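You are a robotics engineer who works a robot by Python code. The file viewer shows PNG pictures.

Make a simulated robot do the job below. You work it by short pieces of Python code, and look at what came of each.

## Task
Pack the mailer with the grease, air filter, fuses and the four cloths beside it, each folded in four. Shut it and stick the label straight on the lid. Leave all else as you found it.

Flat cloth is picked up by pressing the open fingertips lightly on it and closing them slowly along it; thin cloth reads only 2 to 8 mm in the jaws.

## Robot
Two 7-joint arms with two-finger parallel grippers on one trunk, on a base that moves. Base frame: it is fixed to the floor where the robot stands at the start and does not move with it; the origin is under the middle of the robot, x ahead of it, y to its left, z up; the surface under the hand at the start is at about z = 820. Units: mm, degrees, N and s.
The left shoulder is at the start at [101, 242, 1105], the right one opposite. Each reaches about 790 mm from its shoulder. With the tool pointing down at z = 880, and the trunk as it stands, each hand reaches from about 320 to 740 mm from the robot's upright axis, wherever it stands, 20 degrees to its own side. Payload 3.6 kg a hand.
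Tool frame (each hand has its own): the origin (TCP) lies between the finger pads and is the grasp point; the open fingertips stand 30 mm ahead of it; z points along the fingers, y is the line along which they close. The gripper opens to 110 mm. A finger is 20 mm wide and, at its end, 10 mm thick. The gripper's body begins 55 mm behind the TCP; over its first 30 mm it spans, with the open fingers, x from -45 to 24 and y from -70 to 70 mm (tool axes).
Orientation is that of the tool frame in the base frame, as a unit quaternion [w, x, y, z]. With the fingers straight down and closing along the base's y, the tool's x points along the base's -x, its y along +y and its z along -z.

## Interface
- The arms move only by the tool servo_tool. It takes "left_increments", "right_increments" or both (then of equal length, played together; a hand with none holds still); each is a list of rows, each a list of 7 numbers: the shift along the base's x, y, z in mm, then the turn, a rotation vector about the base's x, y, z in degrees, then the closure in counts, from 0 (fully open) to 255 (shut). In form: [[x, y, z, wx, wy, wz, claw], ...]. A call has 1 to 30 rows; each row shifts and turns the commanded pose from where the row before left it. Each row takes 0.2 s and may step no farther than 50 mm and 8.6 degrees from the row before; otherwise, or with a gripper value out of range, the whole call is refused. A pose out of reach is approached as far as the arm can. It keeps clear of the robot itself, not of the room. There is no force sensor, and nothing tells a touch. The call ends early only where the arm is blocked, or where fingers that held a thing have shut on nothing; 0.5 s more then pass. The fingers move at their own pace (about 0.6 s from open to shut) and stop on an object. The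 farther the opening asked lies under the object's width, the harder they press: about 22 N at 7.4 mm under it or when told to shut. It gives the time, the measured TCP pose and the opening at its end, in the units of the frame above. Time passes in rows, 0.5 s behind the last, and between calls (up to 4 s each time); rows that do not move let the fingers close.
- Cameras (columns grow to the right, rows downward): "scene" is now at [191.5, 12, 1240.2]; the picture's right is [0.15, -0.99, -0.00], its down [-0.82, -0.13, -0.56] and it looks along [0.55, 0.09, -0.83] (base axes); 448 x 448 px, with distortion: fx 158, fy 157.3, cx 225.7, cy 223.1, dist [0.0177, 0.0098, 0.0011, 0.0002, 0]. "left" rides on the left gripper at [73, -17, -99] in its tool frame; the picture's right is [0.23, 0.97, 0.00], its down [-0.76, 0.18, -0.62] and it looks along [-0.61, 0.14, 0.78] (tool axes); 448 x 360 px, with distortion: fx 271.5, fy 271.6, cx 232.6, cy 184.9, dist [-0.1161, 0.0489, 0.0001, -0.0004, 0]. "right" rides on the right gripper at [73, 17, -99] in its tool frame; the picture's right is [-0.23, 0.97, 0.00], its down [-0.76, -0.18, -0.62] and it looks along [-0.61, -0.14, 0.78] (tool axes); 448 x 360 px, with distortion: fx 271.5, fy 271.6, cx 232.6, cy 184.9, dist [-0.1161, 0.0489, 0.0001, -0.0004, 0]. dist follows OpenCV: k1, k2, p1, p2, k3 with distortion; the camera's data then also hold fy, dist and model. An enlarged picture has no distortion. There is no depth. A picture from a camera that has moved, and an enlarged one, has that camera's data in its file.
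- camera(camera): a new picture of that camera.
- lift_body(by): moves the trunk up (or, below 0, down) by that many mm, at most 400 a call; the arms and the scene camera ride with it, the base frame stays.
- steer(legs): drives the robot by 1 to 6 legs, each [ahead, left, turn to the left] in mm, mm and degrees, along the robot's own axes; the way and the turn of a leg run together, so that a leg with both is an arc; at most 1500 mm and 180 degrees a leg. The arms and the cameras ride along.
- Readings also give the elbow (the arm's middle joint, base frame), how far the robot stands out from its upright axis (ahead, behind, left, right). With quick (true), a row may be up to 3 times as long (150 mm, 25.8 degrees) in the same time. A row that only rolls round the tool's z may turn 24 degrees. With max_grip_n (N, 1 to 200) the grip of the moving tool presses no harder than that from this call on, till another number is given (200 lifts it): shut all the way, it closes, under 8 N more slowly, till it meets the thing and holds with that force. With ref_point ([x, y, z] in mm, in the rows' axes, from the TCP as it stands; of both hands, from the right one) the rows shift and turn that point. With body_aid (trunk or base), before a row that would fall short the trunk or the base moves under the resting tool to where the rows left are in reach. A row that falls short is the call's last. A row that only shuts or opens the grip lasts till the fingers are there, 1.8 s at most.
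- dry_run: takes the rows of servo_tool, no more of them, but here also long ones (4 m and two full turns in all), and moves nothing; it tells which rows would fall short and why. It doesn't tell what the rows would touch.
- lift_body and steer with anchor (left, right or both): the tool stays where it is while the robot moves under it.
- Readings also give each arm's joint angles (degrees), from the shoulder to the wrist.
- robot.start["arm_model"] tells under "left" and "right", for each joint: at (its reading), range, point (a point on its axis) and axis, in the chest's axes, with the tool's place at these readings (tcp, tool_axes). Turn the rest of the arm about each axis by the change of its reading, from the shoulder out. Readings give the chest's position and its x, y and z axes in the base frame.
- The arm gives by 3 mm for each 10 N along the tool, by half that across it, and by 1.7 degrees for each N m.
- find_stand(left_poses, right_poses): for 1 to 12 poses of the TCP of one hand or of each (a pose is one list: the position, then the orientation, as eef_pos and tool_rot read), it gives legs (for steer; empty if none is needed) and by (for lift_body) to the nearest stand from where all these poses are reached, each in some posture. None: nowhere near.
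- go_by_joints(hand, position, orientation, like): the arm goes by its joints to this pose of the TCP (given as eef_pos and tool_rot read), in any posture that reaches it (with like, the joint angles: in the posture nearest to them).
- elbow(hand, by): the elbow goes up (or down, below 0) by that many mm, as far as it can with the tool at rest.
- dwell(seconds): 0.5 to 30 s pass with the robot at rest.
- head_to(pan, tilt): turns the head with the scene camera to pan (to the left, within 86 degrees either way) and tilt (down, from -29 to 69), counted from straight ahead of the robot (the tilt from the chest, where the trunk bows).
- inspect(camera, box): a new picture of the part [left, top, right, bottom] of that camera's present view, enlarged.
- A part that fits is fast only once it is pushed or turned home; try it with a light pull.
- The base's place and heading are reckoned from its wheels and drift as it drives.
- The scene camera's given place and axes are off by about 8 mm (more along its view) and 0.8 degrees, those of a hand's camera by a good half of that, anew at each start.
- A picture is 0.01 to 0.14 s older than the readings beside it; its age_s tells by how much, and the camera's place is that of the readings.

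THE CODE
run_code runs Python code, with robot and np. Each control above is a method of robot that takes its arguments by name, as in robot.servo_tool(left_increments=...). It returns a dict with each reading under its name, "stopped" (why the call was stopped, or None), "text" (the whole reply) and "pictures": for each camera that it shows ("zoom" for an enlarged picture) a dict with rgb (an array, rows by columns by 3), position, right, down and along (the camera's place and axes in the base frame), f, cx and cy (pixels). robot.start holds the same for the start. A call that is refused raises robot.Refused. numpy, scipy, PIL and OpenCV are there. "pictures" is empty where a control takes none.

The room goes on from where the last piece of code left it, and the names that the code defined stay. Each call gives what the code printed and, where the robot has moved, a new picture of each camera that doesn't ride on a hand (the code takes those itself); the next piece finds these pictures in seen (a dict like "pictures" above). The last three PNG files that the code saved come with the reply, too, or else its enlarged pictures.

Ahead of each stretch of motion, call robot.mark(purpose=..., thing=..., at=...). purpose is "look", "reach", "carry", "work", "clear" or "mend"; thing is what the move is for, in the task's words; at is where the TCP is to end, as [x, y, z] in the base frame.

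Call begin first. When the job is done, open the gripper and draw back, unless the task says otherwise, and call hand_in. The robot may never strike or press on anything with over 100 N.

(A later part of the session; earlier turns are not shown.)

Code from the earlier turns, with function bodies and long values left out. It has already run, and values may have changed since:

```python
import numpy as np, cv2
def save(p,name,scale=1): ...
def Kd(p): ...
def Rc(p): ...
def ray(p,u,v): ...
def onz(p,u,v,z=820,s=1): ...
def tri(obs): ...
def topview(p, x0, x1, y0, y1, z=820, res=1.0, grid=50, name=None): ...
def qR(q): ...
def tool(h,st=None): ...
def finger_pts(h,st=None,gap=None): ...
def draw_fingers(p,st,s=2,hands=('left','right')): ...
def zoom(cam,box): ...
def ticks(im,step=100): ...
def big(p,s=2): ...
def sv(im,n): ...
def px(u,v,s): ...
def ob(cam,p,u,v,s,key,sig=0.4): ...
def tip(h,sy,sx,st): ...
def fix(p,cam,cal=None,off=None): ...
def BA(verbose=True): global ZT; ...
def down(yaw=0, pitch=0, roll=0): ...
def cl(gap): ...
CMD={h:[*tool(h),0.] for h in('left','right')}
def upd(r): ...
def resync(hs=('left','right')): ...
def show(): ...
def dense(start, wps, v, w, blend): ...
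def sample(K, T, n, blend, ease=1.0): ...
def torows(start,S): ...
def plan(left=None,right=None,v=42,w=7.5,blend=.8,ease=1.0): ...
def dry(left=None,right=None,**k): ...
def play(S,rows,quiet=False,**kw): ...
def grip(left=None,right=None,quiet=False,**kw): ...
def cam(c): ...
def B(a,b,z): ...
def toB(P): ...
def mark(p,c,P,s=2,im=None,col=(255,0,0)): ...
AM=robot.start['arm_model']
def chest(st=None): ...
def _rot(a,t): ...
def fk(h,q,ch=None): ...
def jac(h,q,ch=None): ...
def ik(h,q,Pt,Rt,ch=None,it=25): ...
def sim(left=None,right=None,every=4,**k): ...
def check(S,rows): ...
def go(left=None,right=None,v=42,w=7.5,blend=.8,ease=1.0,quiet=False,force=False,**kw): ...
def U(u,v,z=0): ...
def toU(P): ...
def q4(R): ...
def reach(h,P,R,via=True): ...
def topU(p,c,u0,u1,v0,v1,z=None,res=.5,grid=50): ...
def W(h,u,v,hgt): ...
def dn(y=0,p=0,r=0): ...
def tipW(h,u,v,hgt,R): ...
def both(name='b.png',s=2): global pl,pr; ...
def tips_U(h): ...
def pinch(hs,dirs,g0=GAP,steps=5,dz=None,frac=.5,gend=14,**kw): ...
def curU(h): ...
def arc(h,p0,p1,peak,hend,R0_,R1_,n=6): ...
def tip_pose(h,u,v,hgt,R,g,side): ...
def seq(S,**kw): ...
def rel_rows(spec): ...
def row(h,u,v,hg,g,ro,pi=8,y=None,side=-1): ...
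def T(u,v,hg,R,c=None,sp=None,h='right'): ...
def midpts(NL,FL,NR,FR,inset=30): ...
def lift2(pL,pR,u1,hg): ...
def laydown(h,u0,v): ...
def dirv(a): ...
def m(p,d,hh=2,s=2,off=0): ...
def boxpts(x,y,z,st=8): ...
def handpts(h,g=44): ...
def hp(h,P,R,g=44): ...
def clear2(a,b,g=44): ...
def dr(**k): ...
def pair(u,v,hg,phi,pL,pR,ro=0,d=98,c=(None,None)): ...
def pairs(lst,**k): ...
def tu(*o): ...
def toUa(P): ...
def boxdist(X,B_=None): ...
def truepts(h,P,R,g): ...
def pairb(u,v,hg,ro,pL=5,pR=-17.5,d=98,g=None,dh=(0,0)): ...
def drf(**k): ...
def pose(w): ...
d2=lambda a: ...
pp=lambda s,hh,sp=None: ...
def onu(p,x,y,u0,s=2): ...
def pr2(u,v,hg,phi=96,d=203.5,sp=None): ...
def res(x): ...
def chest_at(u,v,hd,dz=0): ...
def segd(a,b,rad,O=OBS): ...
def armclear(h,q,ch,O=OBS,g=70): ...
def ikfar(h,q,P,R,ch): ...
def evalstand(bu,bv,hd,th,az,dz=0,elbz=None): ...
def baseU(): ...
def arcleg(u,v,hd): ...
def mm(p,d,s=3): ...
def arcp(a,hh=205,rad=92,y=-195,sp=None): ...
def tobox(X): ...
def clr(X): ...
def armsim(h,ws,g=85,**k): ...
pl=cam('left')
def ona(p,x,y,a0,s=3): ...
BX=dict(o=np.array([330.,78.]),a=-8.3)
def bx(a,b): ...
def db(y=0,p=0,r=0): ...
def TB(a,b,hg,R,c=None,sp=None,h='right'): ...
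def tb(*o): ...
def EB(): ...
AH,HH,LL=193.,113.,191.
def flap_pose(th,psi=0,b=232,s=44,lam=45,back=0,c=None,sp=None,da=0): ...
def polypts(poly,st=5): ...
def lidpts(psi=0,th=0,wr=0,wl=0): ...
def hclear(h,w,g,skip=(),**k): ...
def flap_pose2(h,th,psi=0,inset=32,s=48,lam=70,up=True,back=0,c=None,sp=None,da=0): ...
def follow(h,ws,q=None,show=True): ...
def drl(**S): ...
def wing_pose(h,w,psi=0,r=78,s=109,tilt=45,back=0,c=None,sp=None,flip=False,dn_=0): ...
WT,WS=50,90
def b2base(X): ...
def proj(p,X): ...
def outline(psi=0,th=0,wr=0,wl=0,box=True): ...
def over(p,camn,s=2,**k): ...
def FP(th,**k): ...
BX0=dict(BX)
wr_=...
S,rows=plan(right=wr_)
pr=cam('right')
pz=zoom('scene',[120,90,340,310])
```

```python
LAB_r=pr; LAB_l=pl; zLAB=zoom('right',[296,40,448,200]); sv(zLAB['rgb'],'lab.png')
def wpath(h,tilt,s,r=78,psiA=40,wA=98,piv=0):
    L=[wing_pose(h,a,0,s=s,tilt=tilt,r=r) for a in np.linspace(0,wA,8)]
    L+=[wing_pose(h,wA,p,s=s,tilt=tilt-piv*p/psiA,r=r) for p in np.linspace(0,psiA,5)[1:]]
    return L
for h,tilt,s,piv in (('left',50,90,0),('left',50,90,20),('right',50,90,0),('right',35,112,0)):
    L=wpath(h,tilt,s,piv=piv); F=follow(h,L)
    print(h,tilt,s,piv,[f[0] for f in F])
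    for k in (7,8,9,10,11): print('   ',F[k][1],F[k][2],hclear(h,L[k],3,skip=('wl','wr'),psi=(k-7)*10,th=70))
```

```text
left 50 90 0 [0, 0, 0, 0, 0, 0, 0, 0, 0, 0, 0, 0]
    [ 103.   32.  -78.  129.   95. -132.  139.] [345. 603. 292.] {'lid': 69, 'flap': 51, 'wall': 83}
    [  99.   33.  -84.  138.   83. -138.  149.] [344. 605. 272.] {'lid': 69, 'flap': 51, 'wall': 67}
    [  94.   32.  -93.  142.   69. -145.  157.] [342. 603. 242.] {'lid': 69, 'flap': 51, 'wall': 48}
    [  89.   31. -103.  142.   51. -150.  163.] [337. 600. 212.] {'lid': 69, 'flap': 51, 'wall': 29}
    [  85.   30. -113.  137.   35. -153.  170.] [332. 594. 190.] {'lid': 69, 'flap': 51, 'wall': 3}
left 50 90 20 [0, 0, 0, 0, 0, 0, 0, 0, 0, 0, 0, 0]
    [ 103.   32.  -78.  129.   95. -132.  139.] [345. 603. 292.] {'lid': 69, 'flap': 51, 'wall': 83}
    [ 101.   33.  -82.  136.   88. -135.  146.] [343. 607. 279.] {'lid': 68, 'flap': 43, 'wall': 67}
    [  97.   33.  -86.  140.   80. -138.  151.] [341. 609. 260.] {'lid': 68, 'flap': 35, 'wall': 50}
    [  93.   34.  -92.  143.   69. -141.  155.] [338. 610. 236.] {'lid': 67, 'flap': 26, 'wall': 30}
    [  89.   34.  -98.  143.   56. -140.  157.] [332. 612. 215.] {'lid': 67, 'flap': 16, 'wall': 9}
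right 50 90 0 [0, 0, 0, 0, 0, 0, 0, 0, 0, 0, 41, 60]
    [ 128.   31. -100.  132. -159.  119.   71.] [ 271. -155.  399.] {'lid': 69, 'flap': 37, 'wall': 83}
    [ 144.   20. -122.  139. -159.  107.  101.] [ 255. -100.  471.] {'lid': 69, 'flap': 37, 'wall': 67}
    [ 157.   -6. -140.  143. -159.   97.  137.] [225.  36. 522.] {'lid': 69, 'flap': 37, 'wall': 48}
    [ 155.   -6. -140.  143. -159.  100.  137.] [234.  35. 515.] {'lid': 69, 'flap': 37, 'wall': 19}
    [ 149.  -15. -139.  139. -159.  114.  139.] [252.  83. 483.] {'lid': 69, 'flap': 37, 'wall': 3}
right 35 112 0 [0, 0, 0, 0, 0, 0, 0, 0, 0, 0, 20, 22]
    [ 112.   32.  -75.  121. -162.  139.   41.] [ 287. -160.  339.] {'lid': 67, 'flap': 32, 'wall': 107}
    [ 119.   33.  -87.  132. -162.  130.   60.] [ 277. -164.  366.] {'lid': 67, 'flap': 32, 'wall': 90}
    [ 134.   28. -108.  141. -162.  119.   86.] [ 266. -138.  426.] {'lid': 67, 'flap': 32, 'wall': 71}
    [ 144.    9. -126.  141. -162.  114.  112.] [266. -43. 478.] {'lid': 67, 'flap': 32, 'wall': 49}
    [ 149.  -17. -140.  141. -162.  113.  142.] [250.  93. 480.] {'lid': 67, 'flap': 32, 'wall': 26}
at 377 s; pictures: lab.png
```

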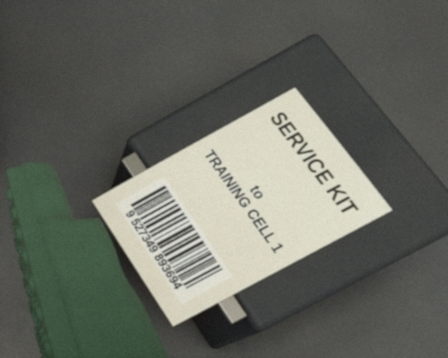

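```python
print(np.array(AM['right']['range']).T, np.array(AM['left']['range']).T)
def setBX(o,a): BX['o']=np.array(o,float); BX['a']=float(a)
def wpath2(h,tilt,s,r=78,psiA=40,wA=98,piv=0,o1=(388,60),a1=0,flip=False,n=8,dz=0):
    L=[]
    for f in np.linspace(0,1,n):
        g=max(0,(f-.3)/.7); g=g*g*(3-2*g)
        setBX(BX0['o']*(1-g)+np.array(o1)*g,BX0['a']*(1-g)+a1*g); L.append(wing_pose(h,wA*f,0,s=s,tilt=tilt,r=r,flip=flip))
    L+=[wing_pose(h,wA,p,s=s,tilt=tilt-piv*p/psiA,r=r,flip=flip) for p in np.linspace(0,psiA,5)[1:]]
    setBX(BX0['o'],BX0['a']); return [(w[0]-[0,0,dz],)+w[1:] for w in L]
for h,tilt,s,piv,dz in (('left',50,90,0,0),('left',50,90,10,0),('right',35,112,0,0),('right',40,105,0,0),('right',35,112,0,60),('right',30,118,0,0)):
    L=wpath2(h,tilt,s,piv=piv,dz=dz,psiA=38); F=follow(h,L)
    print(h,tilt,s,piv,dz,[f[0] for f in F])
    for k in (0,7,9,10,11): print('   ',F[k][1],F[k][2])
```

```text
[[ -66.  -23. -147.    2. -164. -164. -172.]
 [ 170.  147.  147.  144.  164.  164.  172.]] [[ -66.  -23. -147.    2. -164. -164. -172.]
 [ 170.  147.  147.  144.  164.  164.  172.]]
left 50 90 0 0 [0, 0, 0, 0, 0, 0, 0, 0, 0, 0, 11, 0]
    [  90.   36.  -49.   60.  152. -118.  -26.] [331. 627. 246.]
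    [ 105.   28.  -81.  122.   99. -137.  147.] [353. 583. 301.]
    [ 101.   27.  -96.  134.   83. -153.  172.] [355. 574. 272.]
    [  95.   27. -103.  135.   64. -153.  172.] [350. 579. 239.]
    [  80.   26. -101.  131.   47. -163.  172.] [331. 572. 166.]
left 50 90 10 0 [0, 0, 0, 0, 0, 0, 0, 0, 0, 0, 0, 0]
    [  90.   36.  -49.   60.  152. -118.  -26.] [331. 627. 246.]
    [ 105.   28.  -81.  122.   99. -137.  147.] [353. 583. 301.]
    [ 102.   27.  -94.  133.   86. -147.  167.] [354. 578. 281.]
    [  83.   27.  -86.  135.   73. -162.  167.] [339. 577. 189.]
    [  82.   27.  -95.  134.   59. -160.  169.] [335. 577. 179.]
right 35 112 0 0 [0, 0, 0, 0, 0, 0, 0, 0, 0, 0, 0, 26]
    [  96.   44.  -54.   77. -115.  121.  -90.] [ 248. -218.  275.]
    [ 105.   31.  -69.  111. -163.  131.   28.] [ 292. -158.  308.]
    [ 125.   37. -103.  133. -164.  105.   72.] [ 259. -184.  379.]
    [ 159.    6. -147.  140. -164.   76.  134.] [215. -33. 531.]
    [ 157.   -9. -147.  140. -164.   89.  144.] [226.  48. 519.]
right 40 105 0 0 [0, 0, 0, 0, 0, 0, 0, 0, 0, 0, 39, 36]
    [  92.   45.  -50.   78. -112.  117.  -89.] [ 241. -223.  258.]
    [ 107.   33.  -74.  115. -163.  124.   36.] [ 286. -167.  313.]
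    [ 139.   30. -122.  135. -164.   94.   92.] [ 249. -153.  439.]
    [ 139.   27. -122.  137. -164.   99.   95.] [ 257. -136.  444.]
    [ 154.  -14. -146.  139. -164.   96.  144.] [234.  74. 505.]
right 35 112 0 60 [0, 0, 0, 0, 0, 0, 0, 0, 0, 0, 39, 43]
    [  87.   46.  -52.   81. -115.  114.  -88.] [ 237. -224.  240.]
    [ 101.   33.  -76.  114. -162.  121.   38.] [ 287. -168.  285.]
    [ 136.   27. -128.  134. -164.   89.   99.] [ 264. -140.  428.]
    [ 136.   22. -128.  134. -164.   94.  102.] [ 275. -115.  432.]
    [ 146.  -13. -147.  135. -164.   95.  143.] [264.  69. 472.]
right 30 118 0 0 [0, 0, 0, 0, 0, 0, 0, 0, 0, 0, 0, 40]
    [ 100.   43.  -58.   76. -119.  124.  -90.] [ 254. -212.  291.]
    [ 105.   29.  -66.  106. -163.  136.   21.] [ 297. -149.  309.]
    [ 115.   38.  -89.  131. -164.  114.   58.] [ 266. -190.  341.]
    [ 142.   29. -125.  139. -164.   93.   98.] [ 244. -150.  450.]
    [ 141.   24. -125.  140. -164.   98.  101.] [ 256. -123.  456.]
at 377 s; pictures: none, as the robot has not moved
```

```python
for tilt,s,r_ in ((25,112,84),(20,112,86),(15,112,88),(15,116,90),(10,114,90)):
  for o1,a1 in (((330,78),-8.3),((365,70),-4)):
    L=wpath2('right',tilt,s,r=r_,psiA=40,o1=o1,a1=a1); F=follow('right',L)
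    cl_=[hclear('right',wing_pose('right',a,0,s=s,tilt=tilt,r=r_),3,skip=('wl','wr'),th=70)['flap'] for a in (0,45,70,98)]
    print(tilt,s,r_,o1,[f[0] for f in F],cl_,hclear('right',wing_pose('right',92,40,s=s,tilt=tilt,r=r_),3,skip=('wl','wr'),psi=40,th=70))
    for k in (0,7,10,11): print('   ',F[k][1],F[k][2])
for piv in (0,8):
  L=wpath2('left',50,90,psiA=38,piv=piv,o1=(365,70),a1=-4); F=follow('left',L); print([f[0] for f in F],F[-2][1:],F[-1][1:])
```

```text
25 112 84 (330, 78) [0, 0, 0, 0, 0, 0, 0, 0, 0, 0, 6, 19] [81, 58, 39, 21] {'lid': 74, 'flap': 27, 'wall': 23}
    [ 103.   42.  -61.   76. -122.  127.  -92.] [ 255. -210.  299.]
    [ 108.   30.  -68.  114. -163.  148.   29.] [ 294. -152.  321.]
    [ 134.   24. -112.  143. -163.  118.   94.] [ 274. -121.  428.]
    [ 145.    1. -131.  143. -163.  111.  125.] [269.  -2. 479.]
25 112 84 (365, 70) [0, 0, 0, 0, 0, 0, 0, 0, 0, 0, 0, 17] [81, 58, 39, 21] {'lid': 74, 'flap': 27, 'wall': 23}
    [ 103.   42.  -61.   76. -122.  127.  -92.] [ 255. -210.  299.]
    [ 106.   29.  -67.  107. -162.  143.   23.] [ 298. -147.  313.]
    [ 135.   29. -117.  141. -163.  105.   93.] [ 261. -146.  427.]
    [ 151.   -0. -142.  141. -163.   92.  135.] [248.   4. 504.]
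20 112 86 (330, 78) [0, 0, 0, 0, 0, 0, 0, 0, 0, 0, 0, 17] [72, 53, 33, 14] {'lid': 73, 'flap': 20, 'wall': 22}
    [ 106.   41.  -65.   76. -125.  129.  -93.] [ 259. -204.  311.]
    [ 106.   29.  -65.  110. -164.  153.   24.] [ 298. -147.  315.]
    [ 127.   29. -104.  143. -164.  122.   84.] [ 277. -148.  395.]
    [ 140.   11. -125.  143. -164.  113.  113.] [279. -54. 458.]
20 112 86 (365, 70) [0, 0, 0, 0, 0, 0, 0, 0, 0, 0, 0, 3] [72, 53, 33, 14] {'lid': 73, 'flap': 20, 'wall': 22}
    [ 106.   41.  -65.   76. -125.  129.  -93.] [ 259. -204.  311.]
    [ 105.   27.  -64.  103. -163.  148.   18.] [ 302. -140.  309.]
    [ 125.   34. -104.  139. -164.  112.   79.] [ 268. -171.  380.]
    [ 150.    9. -139.  144. -164.   90.  128.] [247. -46. 500.]
15 112 88 (330, 78) [0, 0, 0, 0, 0, 0, 0, 0, 0, 0, 0, 22] [63, 47, 27, 7] {'lid': 64, 'flap': 14, 'wall': 21}
    [ 109.   40.  -69.   76. -128.  132.  -94.] [ 263. -198.  323.]
    [ 106.   28.  -64.  107. -162.  156.   20.] [ 300. -144.  313.]
    [ 120.   32.  -95.  141. -163.  126.   75.] [ 279. -162.  363.]
    [ 133.   19. -117.  141. -163.  117.  100.] [287. -95. 425.]
15 112 88 (365, 70) [0, 0, 0, 0, 0, 0, 0, 0, 0, 0, 0, 0] [63, 47, 27, 7] {'lid': 64, 'flap': 14, 'wall': 21}
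    [ 109.   40.  -69.   76. -128.  132.  -94.] [ 263. -198.  323.]
    [ 105.   26.  -64.   99. -162.  151.   14.] [ 304. -135.  310.]
    [ 116.   37.  -93.  137. -163.  118.   68.] [ 272. -181.  344.]
    [ 141.   22. -128.  143. -164.   97.  109.] [ 260. -116.  455.]
15 116 90 (330, 78) [0, 0, 0, 0, 0, 0, 0, 0, 0, 0, 0, 22] [67, 48, 28, 9] {'lid': 68, 'flap': 14, 'wall': 23}
    [ 110.   40.  -70.   75. -128.  133.  -94.] [ 263. -198.  326.]
    [ 106.   28.  -64.  107. -162.  157.   20.] [ 300. -143.  316.]
    [ 120.   32.  -94.  142. -163.  127.   75.] [ 280. -161.  364.]
    [ 133.   19. -116.  142. -163.  118.  100.] [287. -94. 425.]
15 116 90 (365, 70) [0, 0, 0, 0, 0, 0, 0, 0, 0, 0, 0, 5] [67, 48, 28, 9] {'lid': 68, 'flap': 14, 'wall': 23}
    [ 110.   40.  -70.   75. -128.  133.  -94.] [ 263. -198.  326.]
    [ 106.   26.  -64.   99. -162.  151.   13.] [ 304. -135.  313.]
    [ 116.   36.  -93.  137. -163.  119.   68.] [ 272. -181.  345.]
    [ 139.   23. -126.  143. -163.   99.  106.] [ 263. -118.  449.]
10 114 90 (330, 78) [0, 0, 0, 0, 0, 0, 0, 0, 0, 0, 0, 25] [55, 41, 20, 0] {'lid': 57, 'flap': 6, 'wall': 22}
    [ 112.   38.  -74.   75. -131.  135.  -95.] [ 267. -190.  336.]
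    [ 106.   27.  -63.  103. -162.  159.   15.] [ 302. -140.  313.]
    [ 113.   34.  -86.  139. -163.  131.   66.] [ 282. -170.  335.]
    [ 125.   25. -106.  139. -163.  122.   87.] [ 291. -125.  388.]
10 114 90 (365, 70) [0, 0, 0, 0, 0, 0, 0, 0, 0, 0, 0, 0] [55, 41, 20, 0] {'lid': 57, 'flap': 6, 'wall': 22}
    [ 112.   38.  -74.   75. -131.  135.  -95.] [ 267. -190.  336.]
    [ 106.   25.  -63.   95. -161.  155.    9.] [ 307. -129.  313.]
    [ 107.   37.  -82.  134. -164.  125.   57.] [ 276. -183.  311.]
    [ 129.   32. -114.  142. -164.  105.   91.] [ 267. -161.  397.]
[0, 0, 0, 0, 0, 0, 0, 0, 0, 0, 0, 0] (array([  91.,   29., -101.,  138.,   61., -155.,  169.]), array([344., 588., 224.])) (array([  85.,   28., -107.,  134.,   44., -157.,  171.]), array([335., 585., 189.]))
[0, 0, 0, 0, 0, 0, 0, 0, 0, 0, 0, 0] (array([  93.,   30.,  -97.,  139.,   67., -150.,  165.]), array([345., 592., 235.])) (array([  89.,   29., -105.,  137.,   54., -153.,  171.]), array([341., 588., 211.]))
at 377 s; pictures: none, as the robot has not moved
```

```python
hd=np.radians(-18.4); fw=np.array([np.cos(hd),np.sin(hd),0]); lf=np.array([-np.sin(hd),np.cos(hd),0])
def shiftL(L,k,back,left=0):
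    o=L[:k+1]
    for f in (.33,.66,1): o.append((L[k][0]+f*(fw*back-lf*left),)+L[k][1:])
    return o+[(w[0]+fw*back-lf*left,)+w[1:] for w in L[k+1:]]
for back,left in ((80,0),(130,0),(130,-30),(170,-20)):
  print('back',back,left)
  for h,tilt,s,r_ in (('left',50,90,78),('right',25,112,84),('right',35,110,80)):
    L=shiftL(wpath2(h,tilt,s,r=r_,psiA=38,o1=(365,70),a1=-4),7,back,left); F=follow(h,L)
    print(' ',h,tilt,max(f[0] for f in F),F[10][1],F[-1][1],F[-1][2])
```

```text
back 80 0
  left 50 0 [  96.   27.  -72.  108.   81. -123.  119.] [  81.   31.  -95.  121.   19. -122.  141.] [326. 597. 176.]
  right 25 0 [ 105.   23.  -67.   87. -163.  133.   16.] [ 150.    7. -146.  130. -164.   77.  130.] [251. -41. 496.]
  right 35 35 [ 106.   26.  -72.   97. -163.  124.   27.] [ 143.   10. -137.  126. -164.   92.  115.] [271. -53. 469.]
back 130 0
  left 50 0 [  96.   23.  -70.   95.   73. -113.  107.] [  79.   29.  -90.  111.   13. -107.  132.] [326. 591. 170.]
  right 25 0 [ 106.   17.  -66.   72. -163.  126.   10.] [ 142.   14. -142.  119. -164.   74.  118.] [270. -75. 463.]
  right 35 38 [ 106.   22.  -71.   83. -162.  117.   23.] [ 137.   16. -133.  116. -163.   85.  105.] [282. -85. 439.]
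back 130 -30
  left 50 0 [  95.   28.  -69.   98.   73. -111.  104.] [  76.   35.  -87.  114.    9. -102.  129.] [311. 618. 165.]
  right 25 0 [ 106.   12.  -66.   69. -164.  126.   12.] [ 137.   14. -134.  116. -164.   81.  110.] [285. -73. 441.]
  right 35 39 [ 106.   17.  -72.   80. -163.  118.   24.] [ 133.   14. -127.  113. -164.   89.  100.] [294. -75. 423.]
back 170 -20
  left 50 0 [  96.   23.  -69.   86.   68. -104.   96.] [ 77.  31. -84. 104.   7. -95. 125.] [321. 597. 165.]
  right 25 0 [ 107.    8.  -65.   53. -163.  119.    6.] [ 132.   17. -132.  108. -164.   76.  104.] [292. -90. 419.]
  right 35 40 [ 106.   14.  -70.   67. -162.  111.   19.] [ 129.   17. -125.  105. -163.   82.   95.] [298. -91. 403.]
at 377 s; pictures: none, as the robot has not moved
```

```python
def wpath3(h,tilt,s,r,psiA,wA,piv,o1,a1,n=7,m=6):
    L=[]
    for f in np.linspace(0,1,n):
        g=max(0,(f-.3)/.7); g=g*g*(3-2*g)
        setBX(BX0['o']*(1-g)+np.array(o1)*g,BX0['a']*(1-g)+a1*g); L.append(wing_pose(h,wA*f,0,s=s,tilt=tilt,r=r,c=255))
    L+=[wing_pose(h,wA,p,s=s,tilt=tilt-piv*p/psiA,r=r,c=255) for p in np.linspace(0,psiA,m+1)[1:]]
    setBX(BX0['o'],BX0['a']); return L
for tilt,s,r_,o1,a1 in ((22,110,85,(372,72),-6),(22,110,85,(385,70),-6),(17,110,88,(378,72),-6)):
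    Lr=wpath3('right',tilt,s,r_,40,96,0,o1,a1,m=8); Ll=wpath3('left',50,90,78,40,96,0,o1,a1,m=8)
    print(tilt,o1, drl(left=Ll,right=Lr))
```

```text
22 (372, 72) every row is in reach
22 (385, 70) every row is in reach
17 (378, 72) every row is in reach
at 377 s; pictures: scene
```

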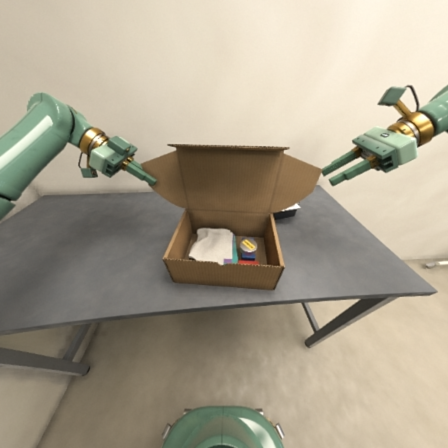

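```python
RT,RS,RR=23,110,84
wr_=[wing_pose('right',0,0,s=RS,r=RR,tilt=33,back=32,c=cl(44),dn_=2),wing_pose('right',0,0,s=RS,r=RR,tilt=RT,c=cl(32),dn_=1)]
S,rows=plan(right=wr_,v=25)
print([hclear('right',w,40,th=70)['wr'] for w in S['right']])
robot.mark(purpose='reach',thing='right wing of the mailer lid',at=[float(x) for x in wr_[-1][0]])
r=go(right=wr_,v=25)
r=grip(right=[cl(16),cl(8),255])
both(); pz=zoom('scene',[120,90,340,310]); sv(over(pz,'scene',psi=0,th=70),'s.png')
```

```text
[21, 18, 18, 18, 19]
t=378.0 stopped=None
 left: [ 659.8  264.  1038.2] err [-0.6  0.  -0.1] rot err [ 0.2 -0.2  0.2] gap 2.2 elbow [474.0, 528.0, 1065.1] q [90.2, 36.1, -49.4, 60.9, 151.7, -118.0, -26.0]
 right: [ 482.2 -155.7 1074.4] err [-0.4  1.2 -0.2] rot err [ 0.   0.  -0.1] gap 31.5 elbow [196.0, -265.0, 1122.1] q [103.9, 42.3, -63.1, 77.3, -122.6, 127.1, -91.0]
 base [0.8, 253.2, -18.4] chest [79.2, 229.4, 1109.4] out [690.0, 310.0, 480.0, 510.0]
t=379.4 stopped=None
 left: [ 659.7  264.  1038.3] err [-0.7  0.   0. ] rot err [ 0.1 -0.1  0.2] gap 2.2 elbow [474.0, 528.0, 1065.1] q [90.2, 36.1, -49.5, 60.8, 151.8, -118.0, -25.9]
 right: [ 482.1 -155.6 1075. ] err [-0.5  1.3  0.4] rot err [-0.1 -0.2 -0.1] gap 2.4 elbow [196.0, -265.0, 1122.1] q [103.8, 42.4, -62.9, 77.6, -122.6, 126.9, -90.7]
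 base [0.8, 253.2, -18.4] chest [79.1, 229.5, 1109.5] out [690.0, 310.0, 480.0, 510.0]
at 379 s; pictures: scene, b.png, s.png
```

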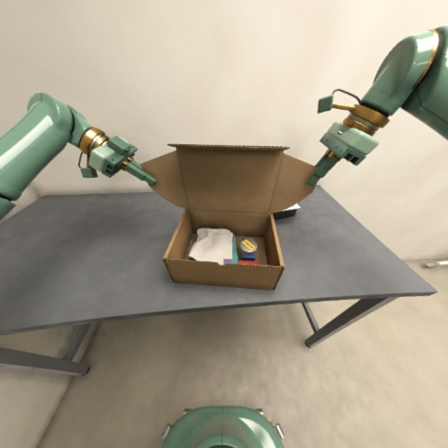

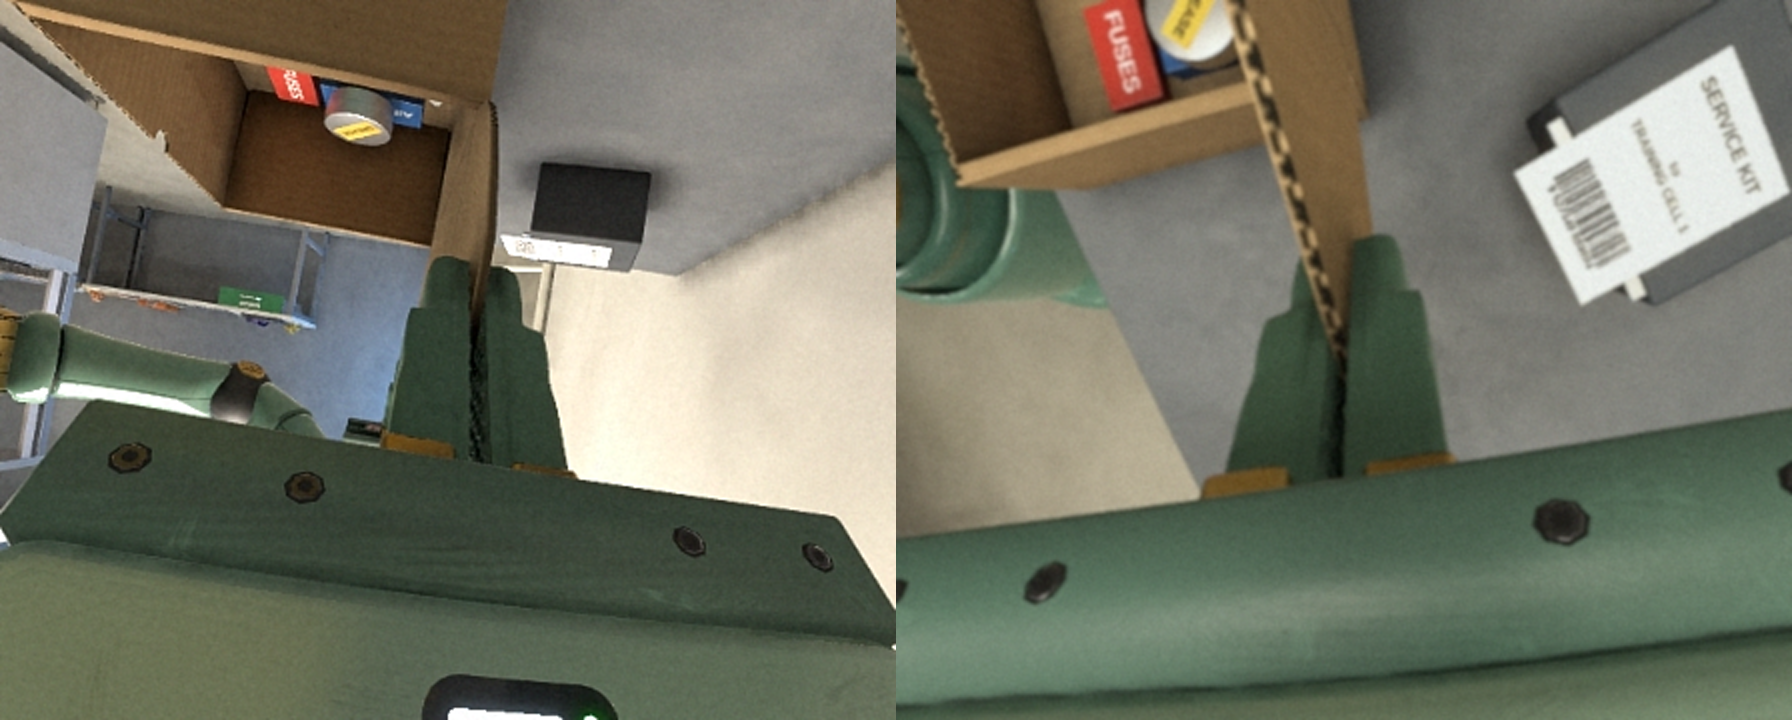

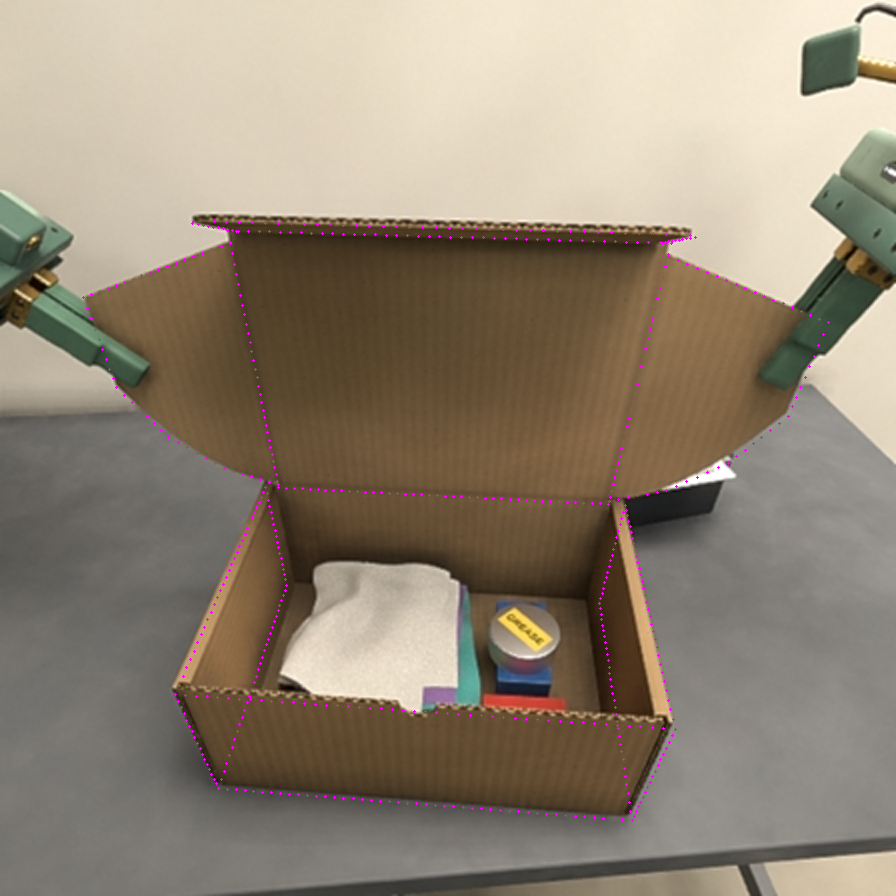

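```python
LAB_r2=pr; zLAB2=zoom('right',[296,0,448,170])
O1,A1=np.array([372,72.]),-6.0
def WP(h,w,psi,piv=0,**k):
    k.setdefault('c',255)
    return wing_pose(h,w,psi,s=WS,tilt=WT-piv,r=78,**k) if h=='left' else wing_pose(h,w,psi,s=RS,tilt=RT-piv,r=RR,**k)
def ease(n,e=2.0):
    t=np.arange(1,n+1); v=np.minimum(1,np.minimum((t-.5)/e,(n-t+.5)/e)); return np.cumsum(v)/v.sum()
def play2(S,**kw):
    S={h:[[w[0],w[1],w[2]] for w in S[h]] for h in S}
    rows={h:torows(CMD[h],S[h]) for h in S}; check(S,rows); return play(S,rows,**kw)
S={'left':[],'right':[]}
for f in ease(18):
    g=max(0,(f-.25)/.75); g=g*g*(3-2*g)
    setBX(BX0['o']*(1-g)+O1*g,BX0['a']*(1-g)+A1*g)
    for h in S: S[h].append(WP(h,96*f,0))
print('hands apart',clear2(S['left'][-1],S['right'][-1],3))
robot.mark(purpose='work',thing='both wings of the mailer lid: fold them in',at=[float(x) for x in S['right'][-1][0]])
r=play2(S)
both(); pz=zoom('scene',[120,90,340,310]); sv(over(pz,'scene',psi=0,th=70,wr=96,wl=96),'s.png')
```

```text
hands apart 115.31058569975688
t=383.9 stopped=None
 left: [ 553.3  190.9 1041.7] err [-2.5  0.4  3.4] rot err [-0.6 -0.6  0. ] gap 2.2 elbow [482.1, 501.0, 1099.0] q [100.4, 32.3, -75.4, 124.2, 89.4, -128.1, 130.6]
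 right: [ 475.7  -34.3 1074.8] err [-0.2  1.   0.2] rot err [ 0.  -0.1 -0.1] gap 2.4 elbow [238.0, -221.9, 1171.9] q [115.8, 31.2, -78.9, 104.5, -142.1, 125.4, 35.2]
 base [0.8, 253.2, -18.4] chest [78.6, 229.4, 1108.9] out [590.0, 310.0, 450.0, 440.0]
at 384 s; pictures: scene, b.png, s.png
```

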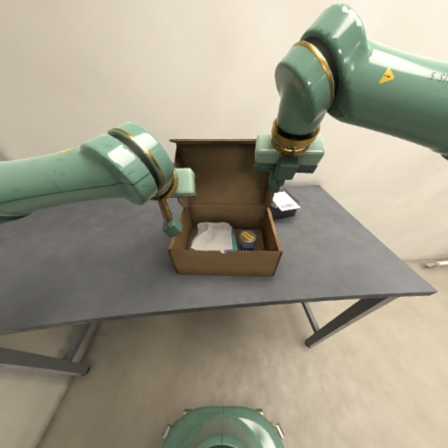

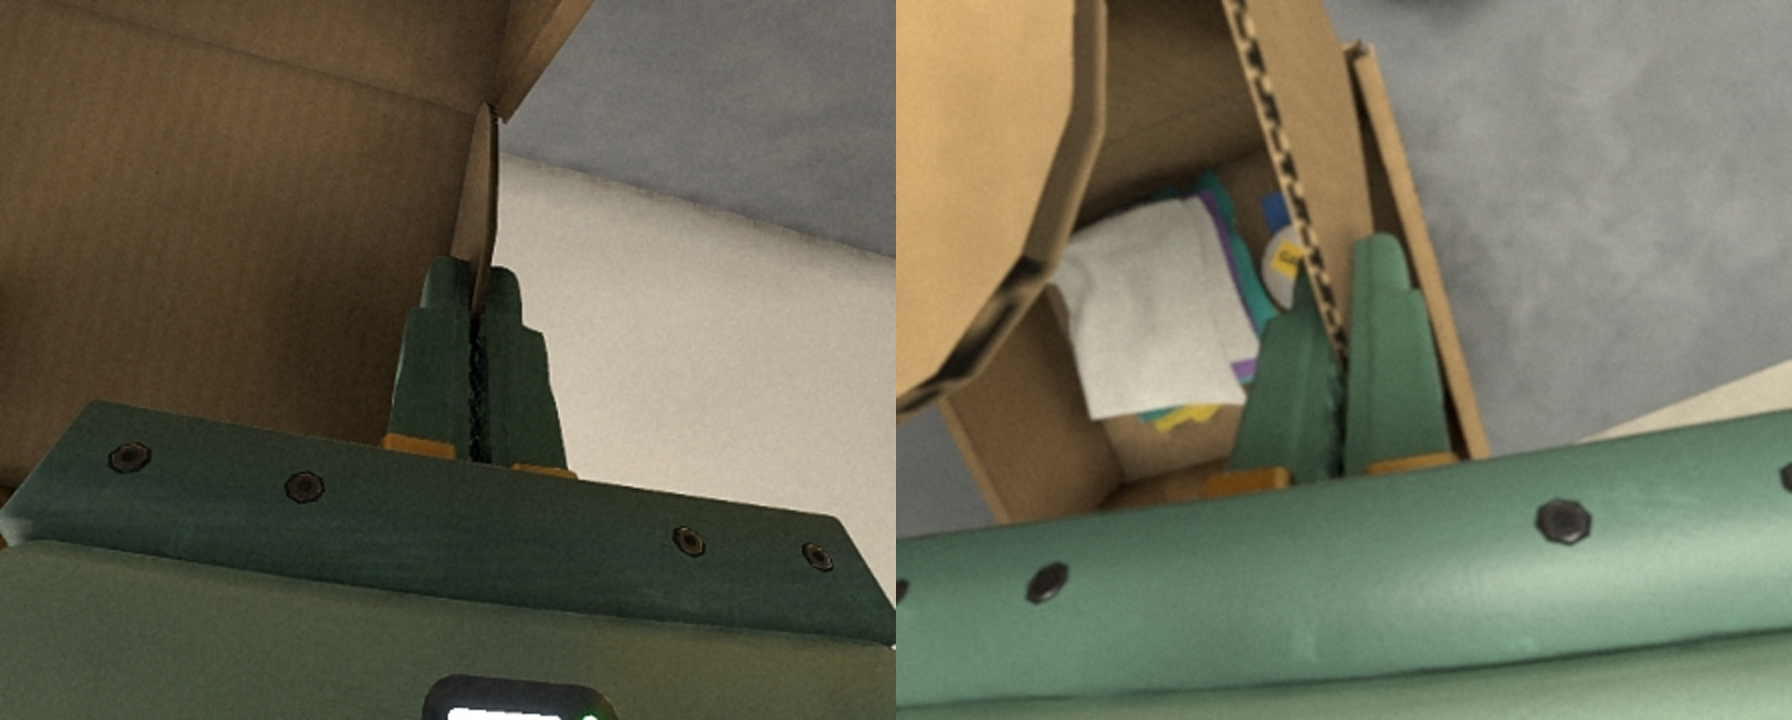

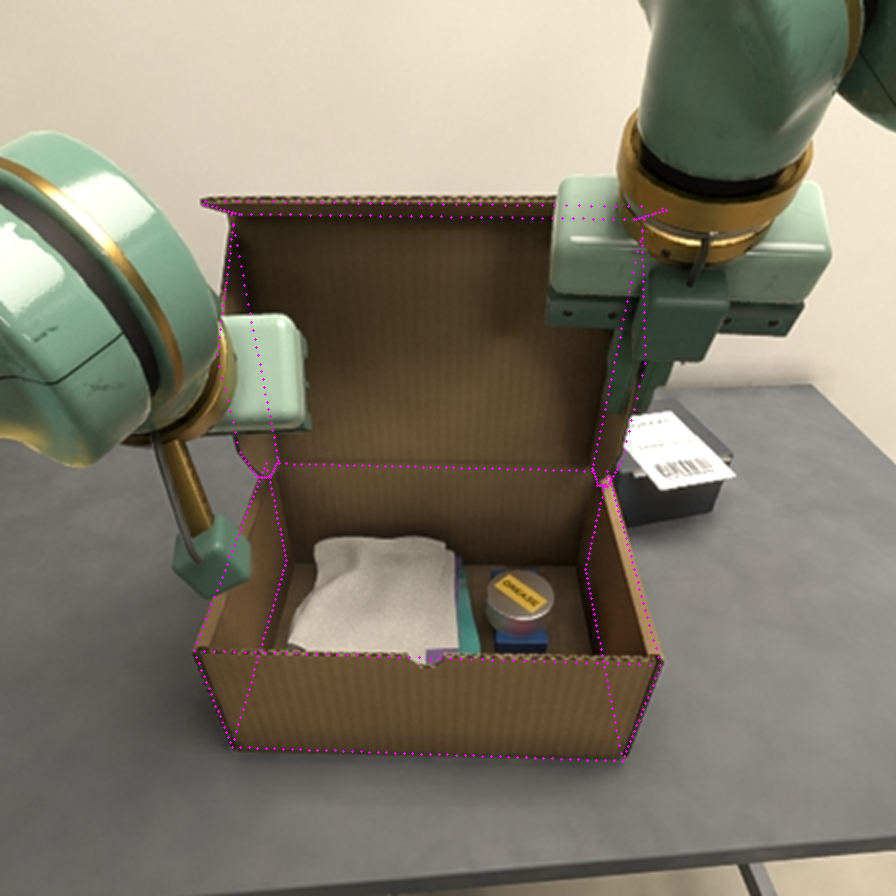

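```python
for p_ in (30,34,37,40): print(p_,[hclear(h,WP(h,95,p_),3,skip=('wl','wr'),psi=p_,th=70) for h in ('left','right')])
S={h:[WP(h,96,35*f) for f in ease(11)] for h in ('left','right')}
robot.mark(purpose='work',thing='mailer lid: tip it so the wings enter the box',at=[float(x) for x in S['right'][-1][0]])
r=play2(S)
both(); pz=zoom('scene',[120,90,340,310]); sv(over(pz,'scene',psi=35,th=70,wr=96,wl=96),'s.png')
```

```text
30 [{'lid': 70, 'flap': 53, 'wall': 29}, {'lid': 73, 'flap': 21, 'wall': 46}]
34 [{'lid': 70, 'flap': 53, 'wall': 19}, {'lid': 73, 'flap': 21, 'wall': 36}]
37 [{'lid': 70, 'flap': 53, 'wall': 10}, {'lid': 73, 'flap': 21, 'wall': 29}]
40 [{'lid': 70, 'flap': 53, 'wall': 5}, {'lid': 73, 'flap': 21, 'wall': 21}]
t=386.6 stopped=None
 left: [511.7 205.5 964.8] err [-2.4 -0.4  3.9] rot err [-0.6 -0.1 -0.3] gap 2.2 elbow [460.0, 514.9, 997.0] q [80.7, 33.7, -98.0, 135.9, 27.6, -134.5, 145.9]
 right: [418.4 -12.7 995. ] err [ 0.4  1.3 -0.1] rot err [-0.4  0.  -0.1] gap 2.5 elbow [224.2, -164.9, 1284.0] q [142.8, 20.3, -129.3, 141.1, -164.0, 97.8, 108.1]
 base [0.8, 253.2, -18.4] chest [78.8, 229.7, 1109.6] out [530.0, 310.0, 450.0, 400.0]
at 387 s; pictures: scene, b.png, s.png
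```

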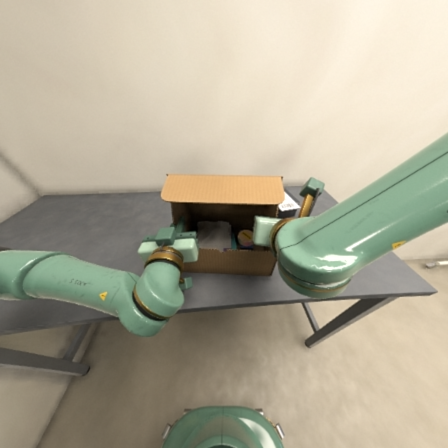

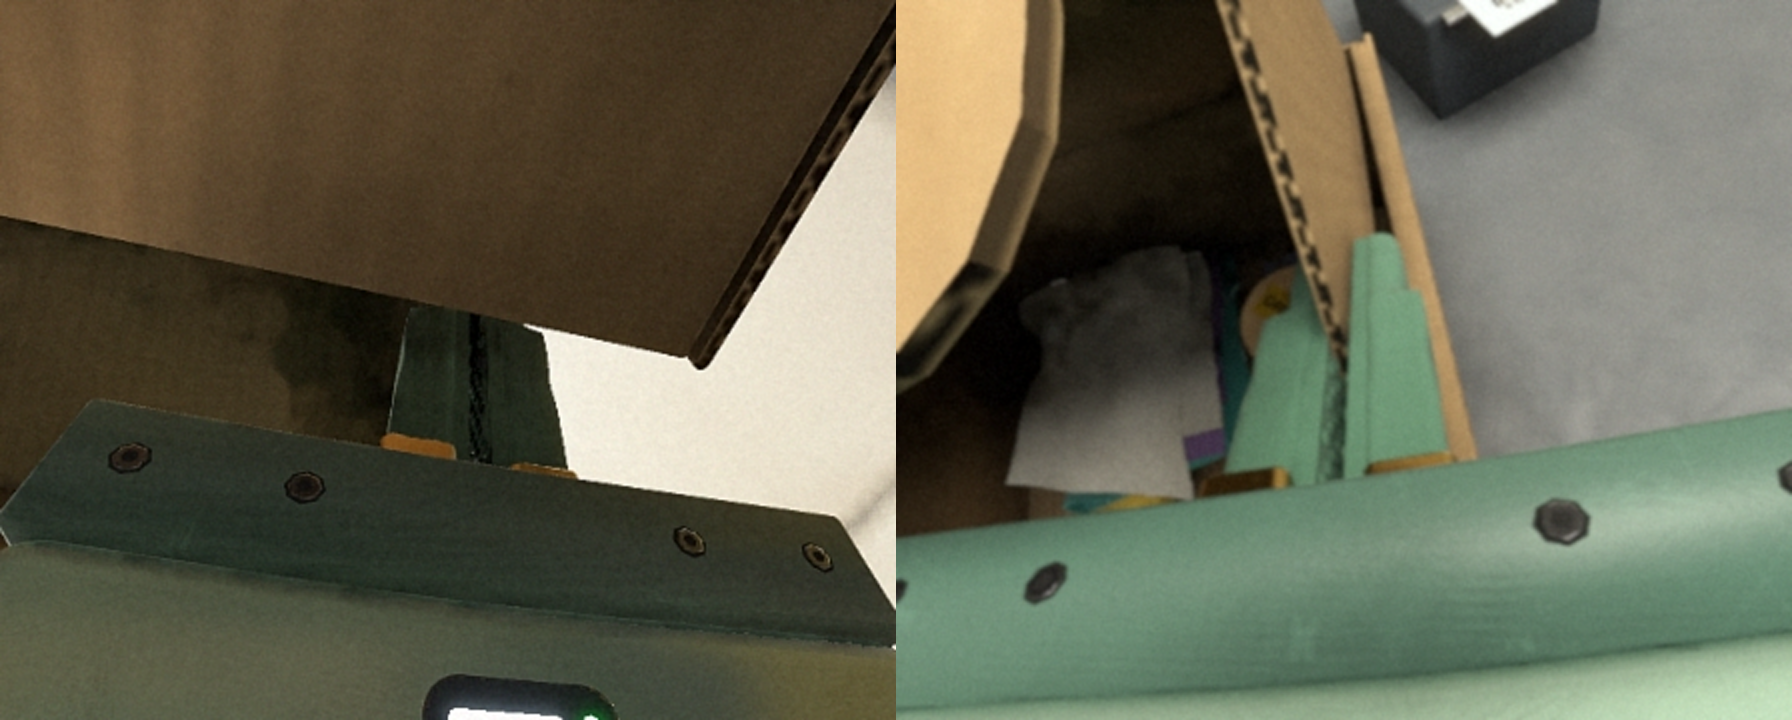

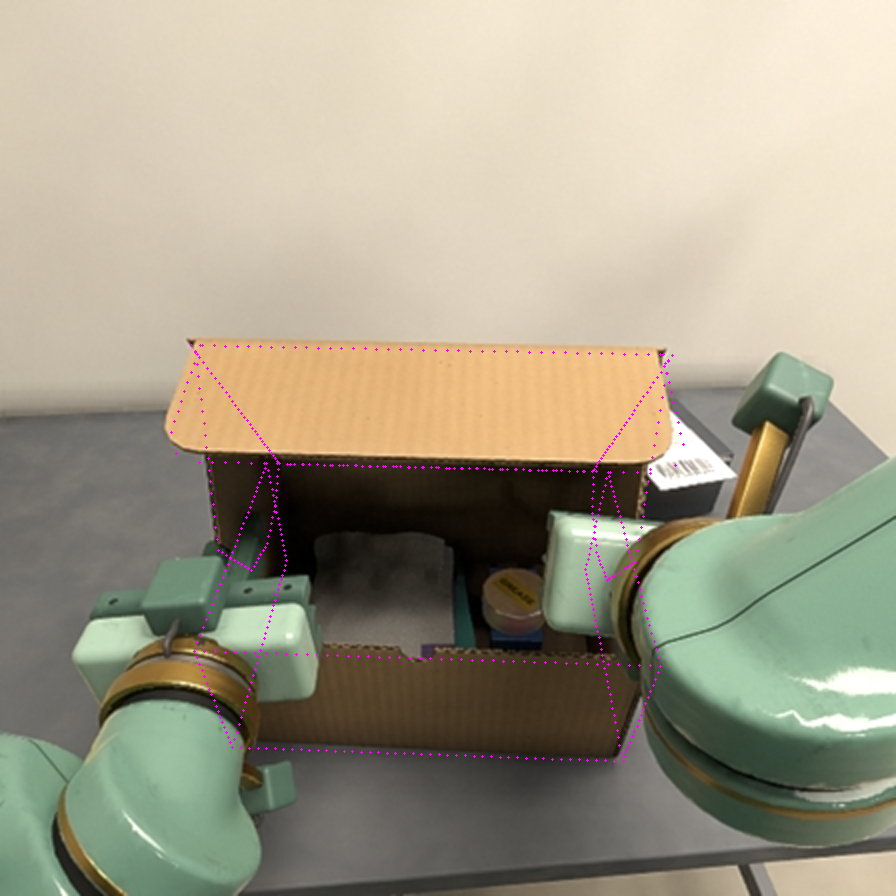

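```python
def lidpush(psi,s=160,b=125,lean=20,off=0,c=255,sp=None,yaw=-90):
    p_=np.radians(psi); e=np.array([-np.sin(p_),0,np.cos(p_)]); no=np.array([np.cos(p_),0,np.sin(p_)])
    C=np.array([AH,b,HH])+s*e+(1.5+off)*no+np.array([10.5,10*np.cos(np.radians(lean)),10*np.sin(np.radians(lean))])
    return TB(*C,db(yaw,-lean),c,sp)
S={h:[WP(h,96-f*(4 if h=='left' else 2),35+5*f,piv=(2*f if h=='right' else 0)) for f in ease(4,1.5)] for h in ('left','right')}
print(drl(**S))
R40=WP('right',94,40,piv=2)[1]
wr_=[WP('right',94,40,piv=2,c=cl(26)),WP('right',92,40,piv=6,back=50,c=cl(26)),TB(-8,-45,215,db(-150,-42),cl(15)),TB(50,-20,305,db(-112,-28),255),TB(108,105,290,db(-90,-20),255),lidpush(40,off=12)]
sav=dict(CMD); CMD['right']=[S['right'][-1][0],S['right'][-1][1],255]
S2,rows=plan(right=wr_); CMD.update(sav)
for w in S2['right']:
    print(tobox(toUa(w[0]+w[1].apply([0,0,30])))[0].round(0),hclear('right',w,26,psi=40,th=70,wr=90,wl=90),int(clear2(S['left'][-1],w,26)))
for x in follow('right',S['right']+S2['right'][::2]+[S2['right'][-1]]+[lidpush(p_) for p_ in (50,60,70,80,90)]): print(x)
```

```text
every row is in reach
[ 57.  17. 148.] {'lid': 72, 'flap': 19, 'wr': 6, 'wl': 195, 'wall': 21} 132
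[ 34.  15. 163.] {'lid': 80, 'flap': 19, 'wr': 8, 'wl': 205, 'wall': 37} 138
[ 14.   8. 179.] {'lid': 87, 'flap': 24, 'wr': 13, 'wl': 226, 'wall': 53} 155
[  8.  -4. 189.] {'lid': 86, 'flap': 22, 'wr': 20, 'wl': 248, 'wall': 64} 181
[  3. -17. 199.] {'lid': 86, 'flap': 28, 'wr': 33, 'wl': 263, 'wall': 74} 208
[ -2. -31. 208.] {'lid': 89, 'flap': 36, 'wr': 47, 'wl': 277, 'wall': 85} 224
[ -6. -42. 219.] {'lid': 92, 'flap': 41, 'wr': 61, 'wl': 290, 'wall': 99} 237
[ -1. -43. 233.] {'lid': 84, 'flap': 39, 'wr': 66, 'wl': 293, 'wall': 113} 244
[ 10. -38. 249.] {'lid': 69, 'flap': 34, 'wr': 64, 'wl': 289, 'wall': 128} 246
[ 20. -33. 266.] {'lid': 57, 'flap': 38, 'wr': 60, 'wl': 286, 'wall': 144} 250
[ 31. -29. 282.] {'lid': 51, 'flap': 46, 'wr': 56, 'wl': 284, 'wall': 160} 256
[ 42. -24. 299.] {'lid': 52, 'flap': 55, 'wr': 57, 'wl': 281, 'wall': 177} 264
[ 55.  -7. 307.] {'lid': 47, 'flap': 50, 'wr': 52, 'wl': 266, 'wall': 185} 258
[ 71.  27. 304.] {'lid': 37, 'flap': 37, 'wr': 42, 'wl': 233, 'wall': 183} 235
[ 88.  63. 300.] {'lid': 31, 'flap': 31, 'wr': 57, 'wl': 197, 'wall': 184} 213
[102.  97. 290.] {'lid': 24, 'flap': 24, 'wr': 81, 'wl': 165, 'wall': 181} 193
[109. 124. 264.] {'lid': 10, 'flap': 16, 'wr': 85, 'wl': 134, 'wall': 154} 164
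[110. 132. 253.] {'lid': 3, 'flap': 17, 'wr': 80, 'wl': 126, 'wall': 144} 154
(0, array([ 144.,   19., -132.,  142., -164.,   96.,  111.]), array([255., -99., 472.]))
(0, array([ 149.,   14., -137.,  142., -164.,   91.,  120.]), array([248., -71., 491.]))
(0, array([ 153.,    6., -143.,  143., -164.,   85.,  131.]), array([238., -31., 511.]))
(0, array([ 155.,    3., -145.,  143., -164.,   83.,  136.]), array([233., -13., 518.]))
(0, array([ 155.,    3., -145.,  143., -164.,   83.,  136.]), array([233., -13., 518.]))
(31, array([ 138.,   30., -115.,  143., -156.,  105.,   87.]), array([ 252., -148.,  440.]))
(37, array([  95.,   49.,  -60.,  143., -159.,  123.,   29.]), array([ 229., -235.,  269.]))
(16, array([  69.,   45.,  -21.,  143., -161.,  142.,  -10.]), array([ 212., -226.,  181.]))
(0, array([  75.,   44.,  -20.,  135., -151.,  141.,  -24.]), array([ 224., -224.,  201.]))
(0, array([  87.,   42.,  -28.,  119., -142.,  141.,  -40.]), array([ 247., -214.,  243.]))
(0, array([  98.,   37.,  -39.,  103., -137.,  142.,  -56.]), array([ 271., -190.,  287.]))
(0, array([ 105.,   24.,  -50.,   86., -137.,  140.,  -69.]), array([ 306., -128.,  316.]))
(0, array([ 105.,   14.,  -56.,   75., -138.,  135.,  -74.]), array([325., -73., 313.]))
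(0, array([ 103.,   13.,  -55.,   76., -139.,  134.,  -73.]), array([327., -68., 305.]))
(0, array([  97.,   15.,  -54.,   87., -140.,  133.,  -67.]), array([324., -82., 274.]))
(0, array([  93.,   17.,  -53.,   93., -142.,  132.,  -63.]), array([320., -89., 252.]))
(0, array([  89.,   18.,  -53.,   98., -143.,  131.,  -61.]), array([316., -94., 230.]))
(0, array([  85.,   18.,  -54.,  101., -144.,  129.,  -59.]), array([309., -97., 209.]))
(0, array([  81.,   19.,  -54.,  103., -146.,  127.,  -58.]), array([ 302., -100.,  189.]))
at 387 s; pictures: scene
```

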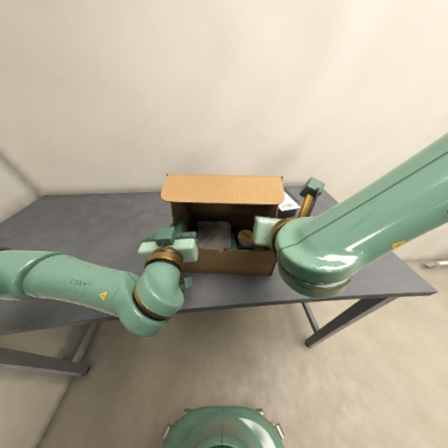

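```python
def boxR(R):
    "rotation matrix of tool axes expressed in the box frame"
    E=np.array([EB()[0],EB()[1],[0,0,1.]]); return E@R.as_matrix()
def touch(C,no,R,g,off=0,c=None,sp=None,h='right'):
    "tips placed so the nearest fingertip corner(s) touch the plane through C (outer normal no) at about C"
    M=boxR(R); K=np.array([[x,y,0] for x in(-9,9) for y in(-g/2-9,-g/2,g/2,g/2+9)])@M.T
    d=K@no; k=K[d<d.min()+1.0].mean(0)
    return TB(*(C-k+(1.5+off)*no),R,cl(g) if c is None else c,sp,h=h)
def lidpush(psi,s=158,b=141,R=None,g=50,off=0,sp=None,h='right'):
    p_=np.radians(psi); e=np.array([-np.sin(p_),0,np.cos(p_)]); no=np.array([np.cos(p_),0,np.sin(p_)])
    return touch(np.array([AH,b,HH])+s*e,no,db(-180,0) if R is None else R,g,off,sp=sp,h=h)
wr_=[WP('right',94,40,piv=2,c=cl(28)),TB(26,19,150,db(-184,-49),cl(30)),TB(-6,26,156,db(-184,-38),cl(30)),TB(-30,58,222,db(-182,-34),cl(36)),TB(-12,95,292,db(-180,-22),cl(44)),TB(70,132,300,db(-180,-5),cl(50)),lidpush(40,off=12)]
sav=dict(CMD); CMD['right']=[S['right'][-1][0],S['right'][-1][1],255]
S2,rows=plan(right=wr_); CMD.update(sav)
for w in S2['right']:
    print(tobox(toUa(w[0]+w[1].apply([0,0,30])))[0].round(0),hclear('right',w,30,psi=40,th=70,wr=90,wl=90),int(clear2(S['left'][-1],w,30)))
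for x in follow('right',S['right'][-1:]+S2['right']+[lidpush(p_) for p_ in (50,60,70,80,90)]): print(x)
print(drl(right=S['right']+S2['right']))
```

```text
[ 57.  17. 148.] {'lid': 72, 'flap': 19, 'wr': 8, 'wl': 195, 'wall': 21} 132
[ 44.  17. 151.] {'lid': 75, 'flap': 16, 'wr': 7, 'wl': 197, 'wall': 25} 133
[ 24.  18. 155.] {'lid': 80, 'flap': 16, 'wr': 8, 'wl': 200, 'wall': 30} 133
[  3.  22. 161.] {'lid': 85, 'flap': 25, 'wr': 8, 'wl': 202, 'wall': 37} 134
[-14.  34. 182.] {'lid': 102, 'flap': 25, 'wr': 32, 'wl': 202, 'wall': 61} 139
[-25.  51. 217.] {'lid': 94, 'flap': 16, 'wr': 61, 'wl': 200, 'wall': 98} 144
[-25.  69. 252.] {'lid': 84, 'flap': 21, 'wr': 82, 'wl': 189, 'wall': 133} 147
[-13.  87. 283.] {'lid': 76, 'flap': 45, 'wr': 96, 'wl': 175, 'wall': 163} 158
[ 12. 104. 299.] {'lid': 60, 'flap': 51, 'wr': 95, 'wl': 154, 'wall': 178} 163
[ 46. 120. 302.] {'lid': 41, 'flap': 41, 'wr': 96, 'wl': 132, 'wall': 186} 165
[ 77. 131. 290.] {'lid': 24, 'flap': 24, 'wr': 99, 'wl': 115, 'wall': 183} 162
[101. 137. 259.] {'lid': 14, 'flap': 22, 'wr': 100, 'wl': 104, 'wall': 162} 145
[109. 139. 248.] {'lid': 12, 'flap': 30, 'wr': 100, 'wl': 101, 'wall': 148} 136
(0, array([ 155.,    3., -145.,  143., -164.,   83.,  136.]), array([233., -13., 518.]))
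(0, array([ 155.,    3., -145.,  143., -164.,   83.,  136.]), array([233., -13., 518.]))
(0, array([ 157.,    6., -142.,  144., -156.,   78.,  132.]), array([221., -27., 527.]))
(0, array([ 161.,    9., -138.,  144., -141.,   70.,  124.]), array([203., -44., 539.]))
(0, array([ 164.,   13., -135.,  143., -126.,   63.,  115.]), array([186., -62., 546.]))
(0, array([ 168.,   15., -130.,  141., -111.,   61.,  105.]), array([164., -71., 556.]))
(0, array([ 169.,   19., -122.,  137., -101.,   67.,   92.]), array([156., -88., 556.]))
(0, array([ 169.,   20., -119.,  128.,  -88.,   71.,   77.]), array([150., -90., 558.]))
(0, array([ 168.,   18., -117.,  116.,  -80.,   78.,   61.]), array([158., -83., 556.]))
(0, array([ 163.,   14., -118.,  102.,  -75.,   85.,   48.]), array([182., -64., 548.]))
(0, array([ 157.,    9., -119.,   86.,  -72.,   94.,   34.]), array([214., -36., 531.]))
(0, array([ 151.,    3., -122.,   72.,  -70.,  100.,   24.]), array([243.,  -9., 509.]))
(0, array([ 145.,   -0., -124.,   65.,  -71.,  101.,   20.]), array([266.,   7., 482.]))
(0, array([ 143.,   -1., -124.,   62.,  -71.,  102.,   18.]), array([274.,  12., 472.]))
(0, array([ 144.,    3., -123.,   75.,  -70.,   94.,   29.]), array([270.,  -8., 478.]))
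(0, array([ 143.,    4., -122.,   82.,  -70.,   88.,   35.]), array([271., -16., 476.]))
(0, array([ 142.,    5., -122.,   87.,  -71.,   84.,   40.]), array([274., -21., 471.]))
(0, array([ 140.,    5., -123.,   90.,  -72.,   79.,   45.]), array([280., -23., 462.]))
(0, array([ 138.,    5., -124.,   94.,  -73.,   74.,   50.]), array([286., -23., 454.]))
every row is in reach
at 387 s; pictures: scene
```

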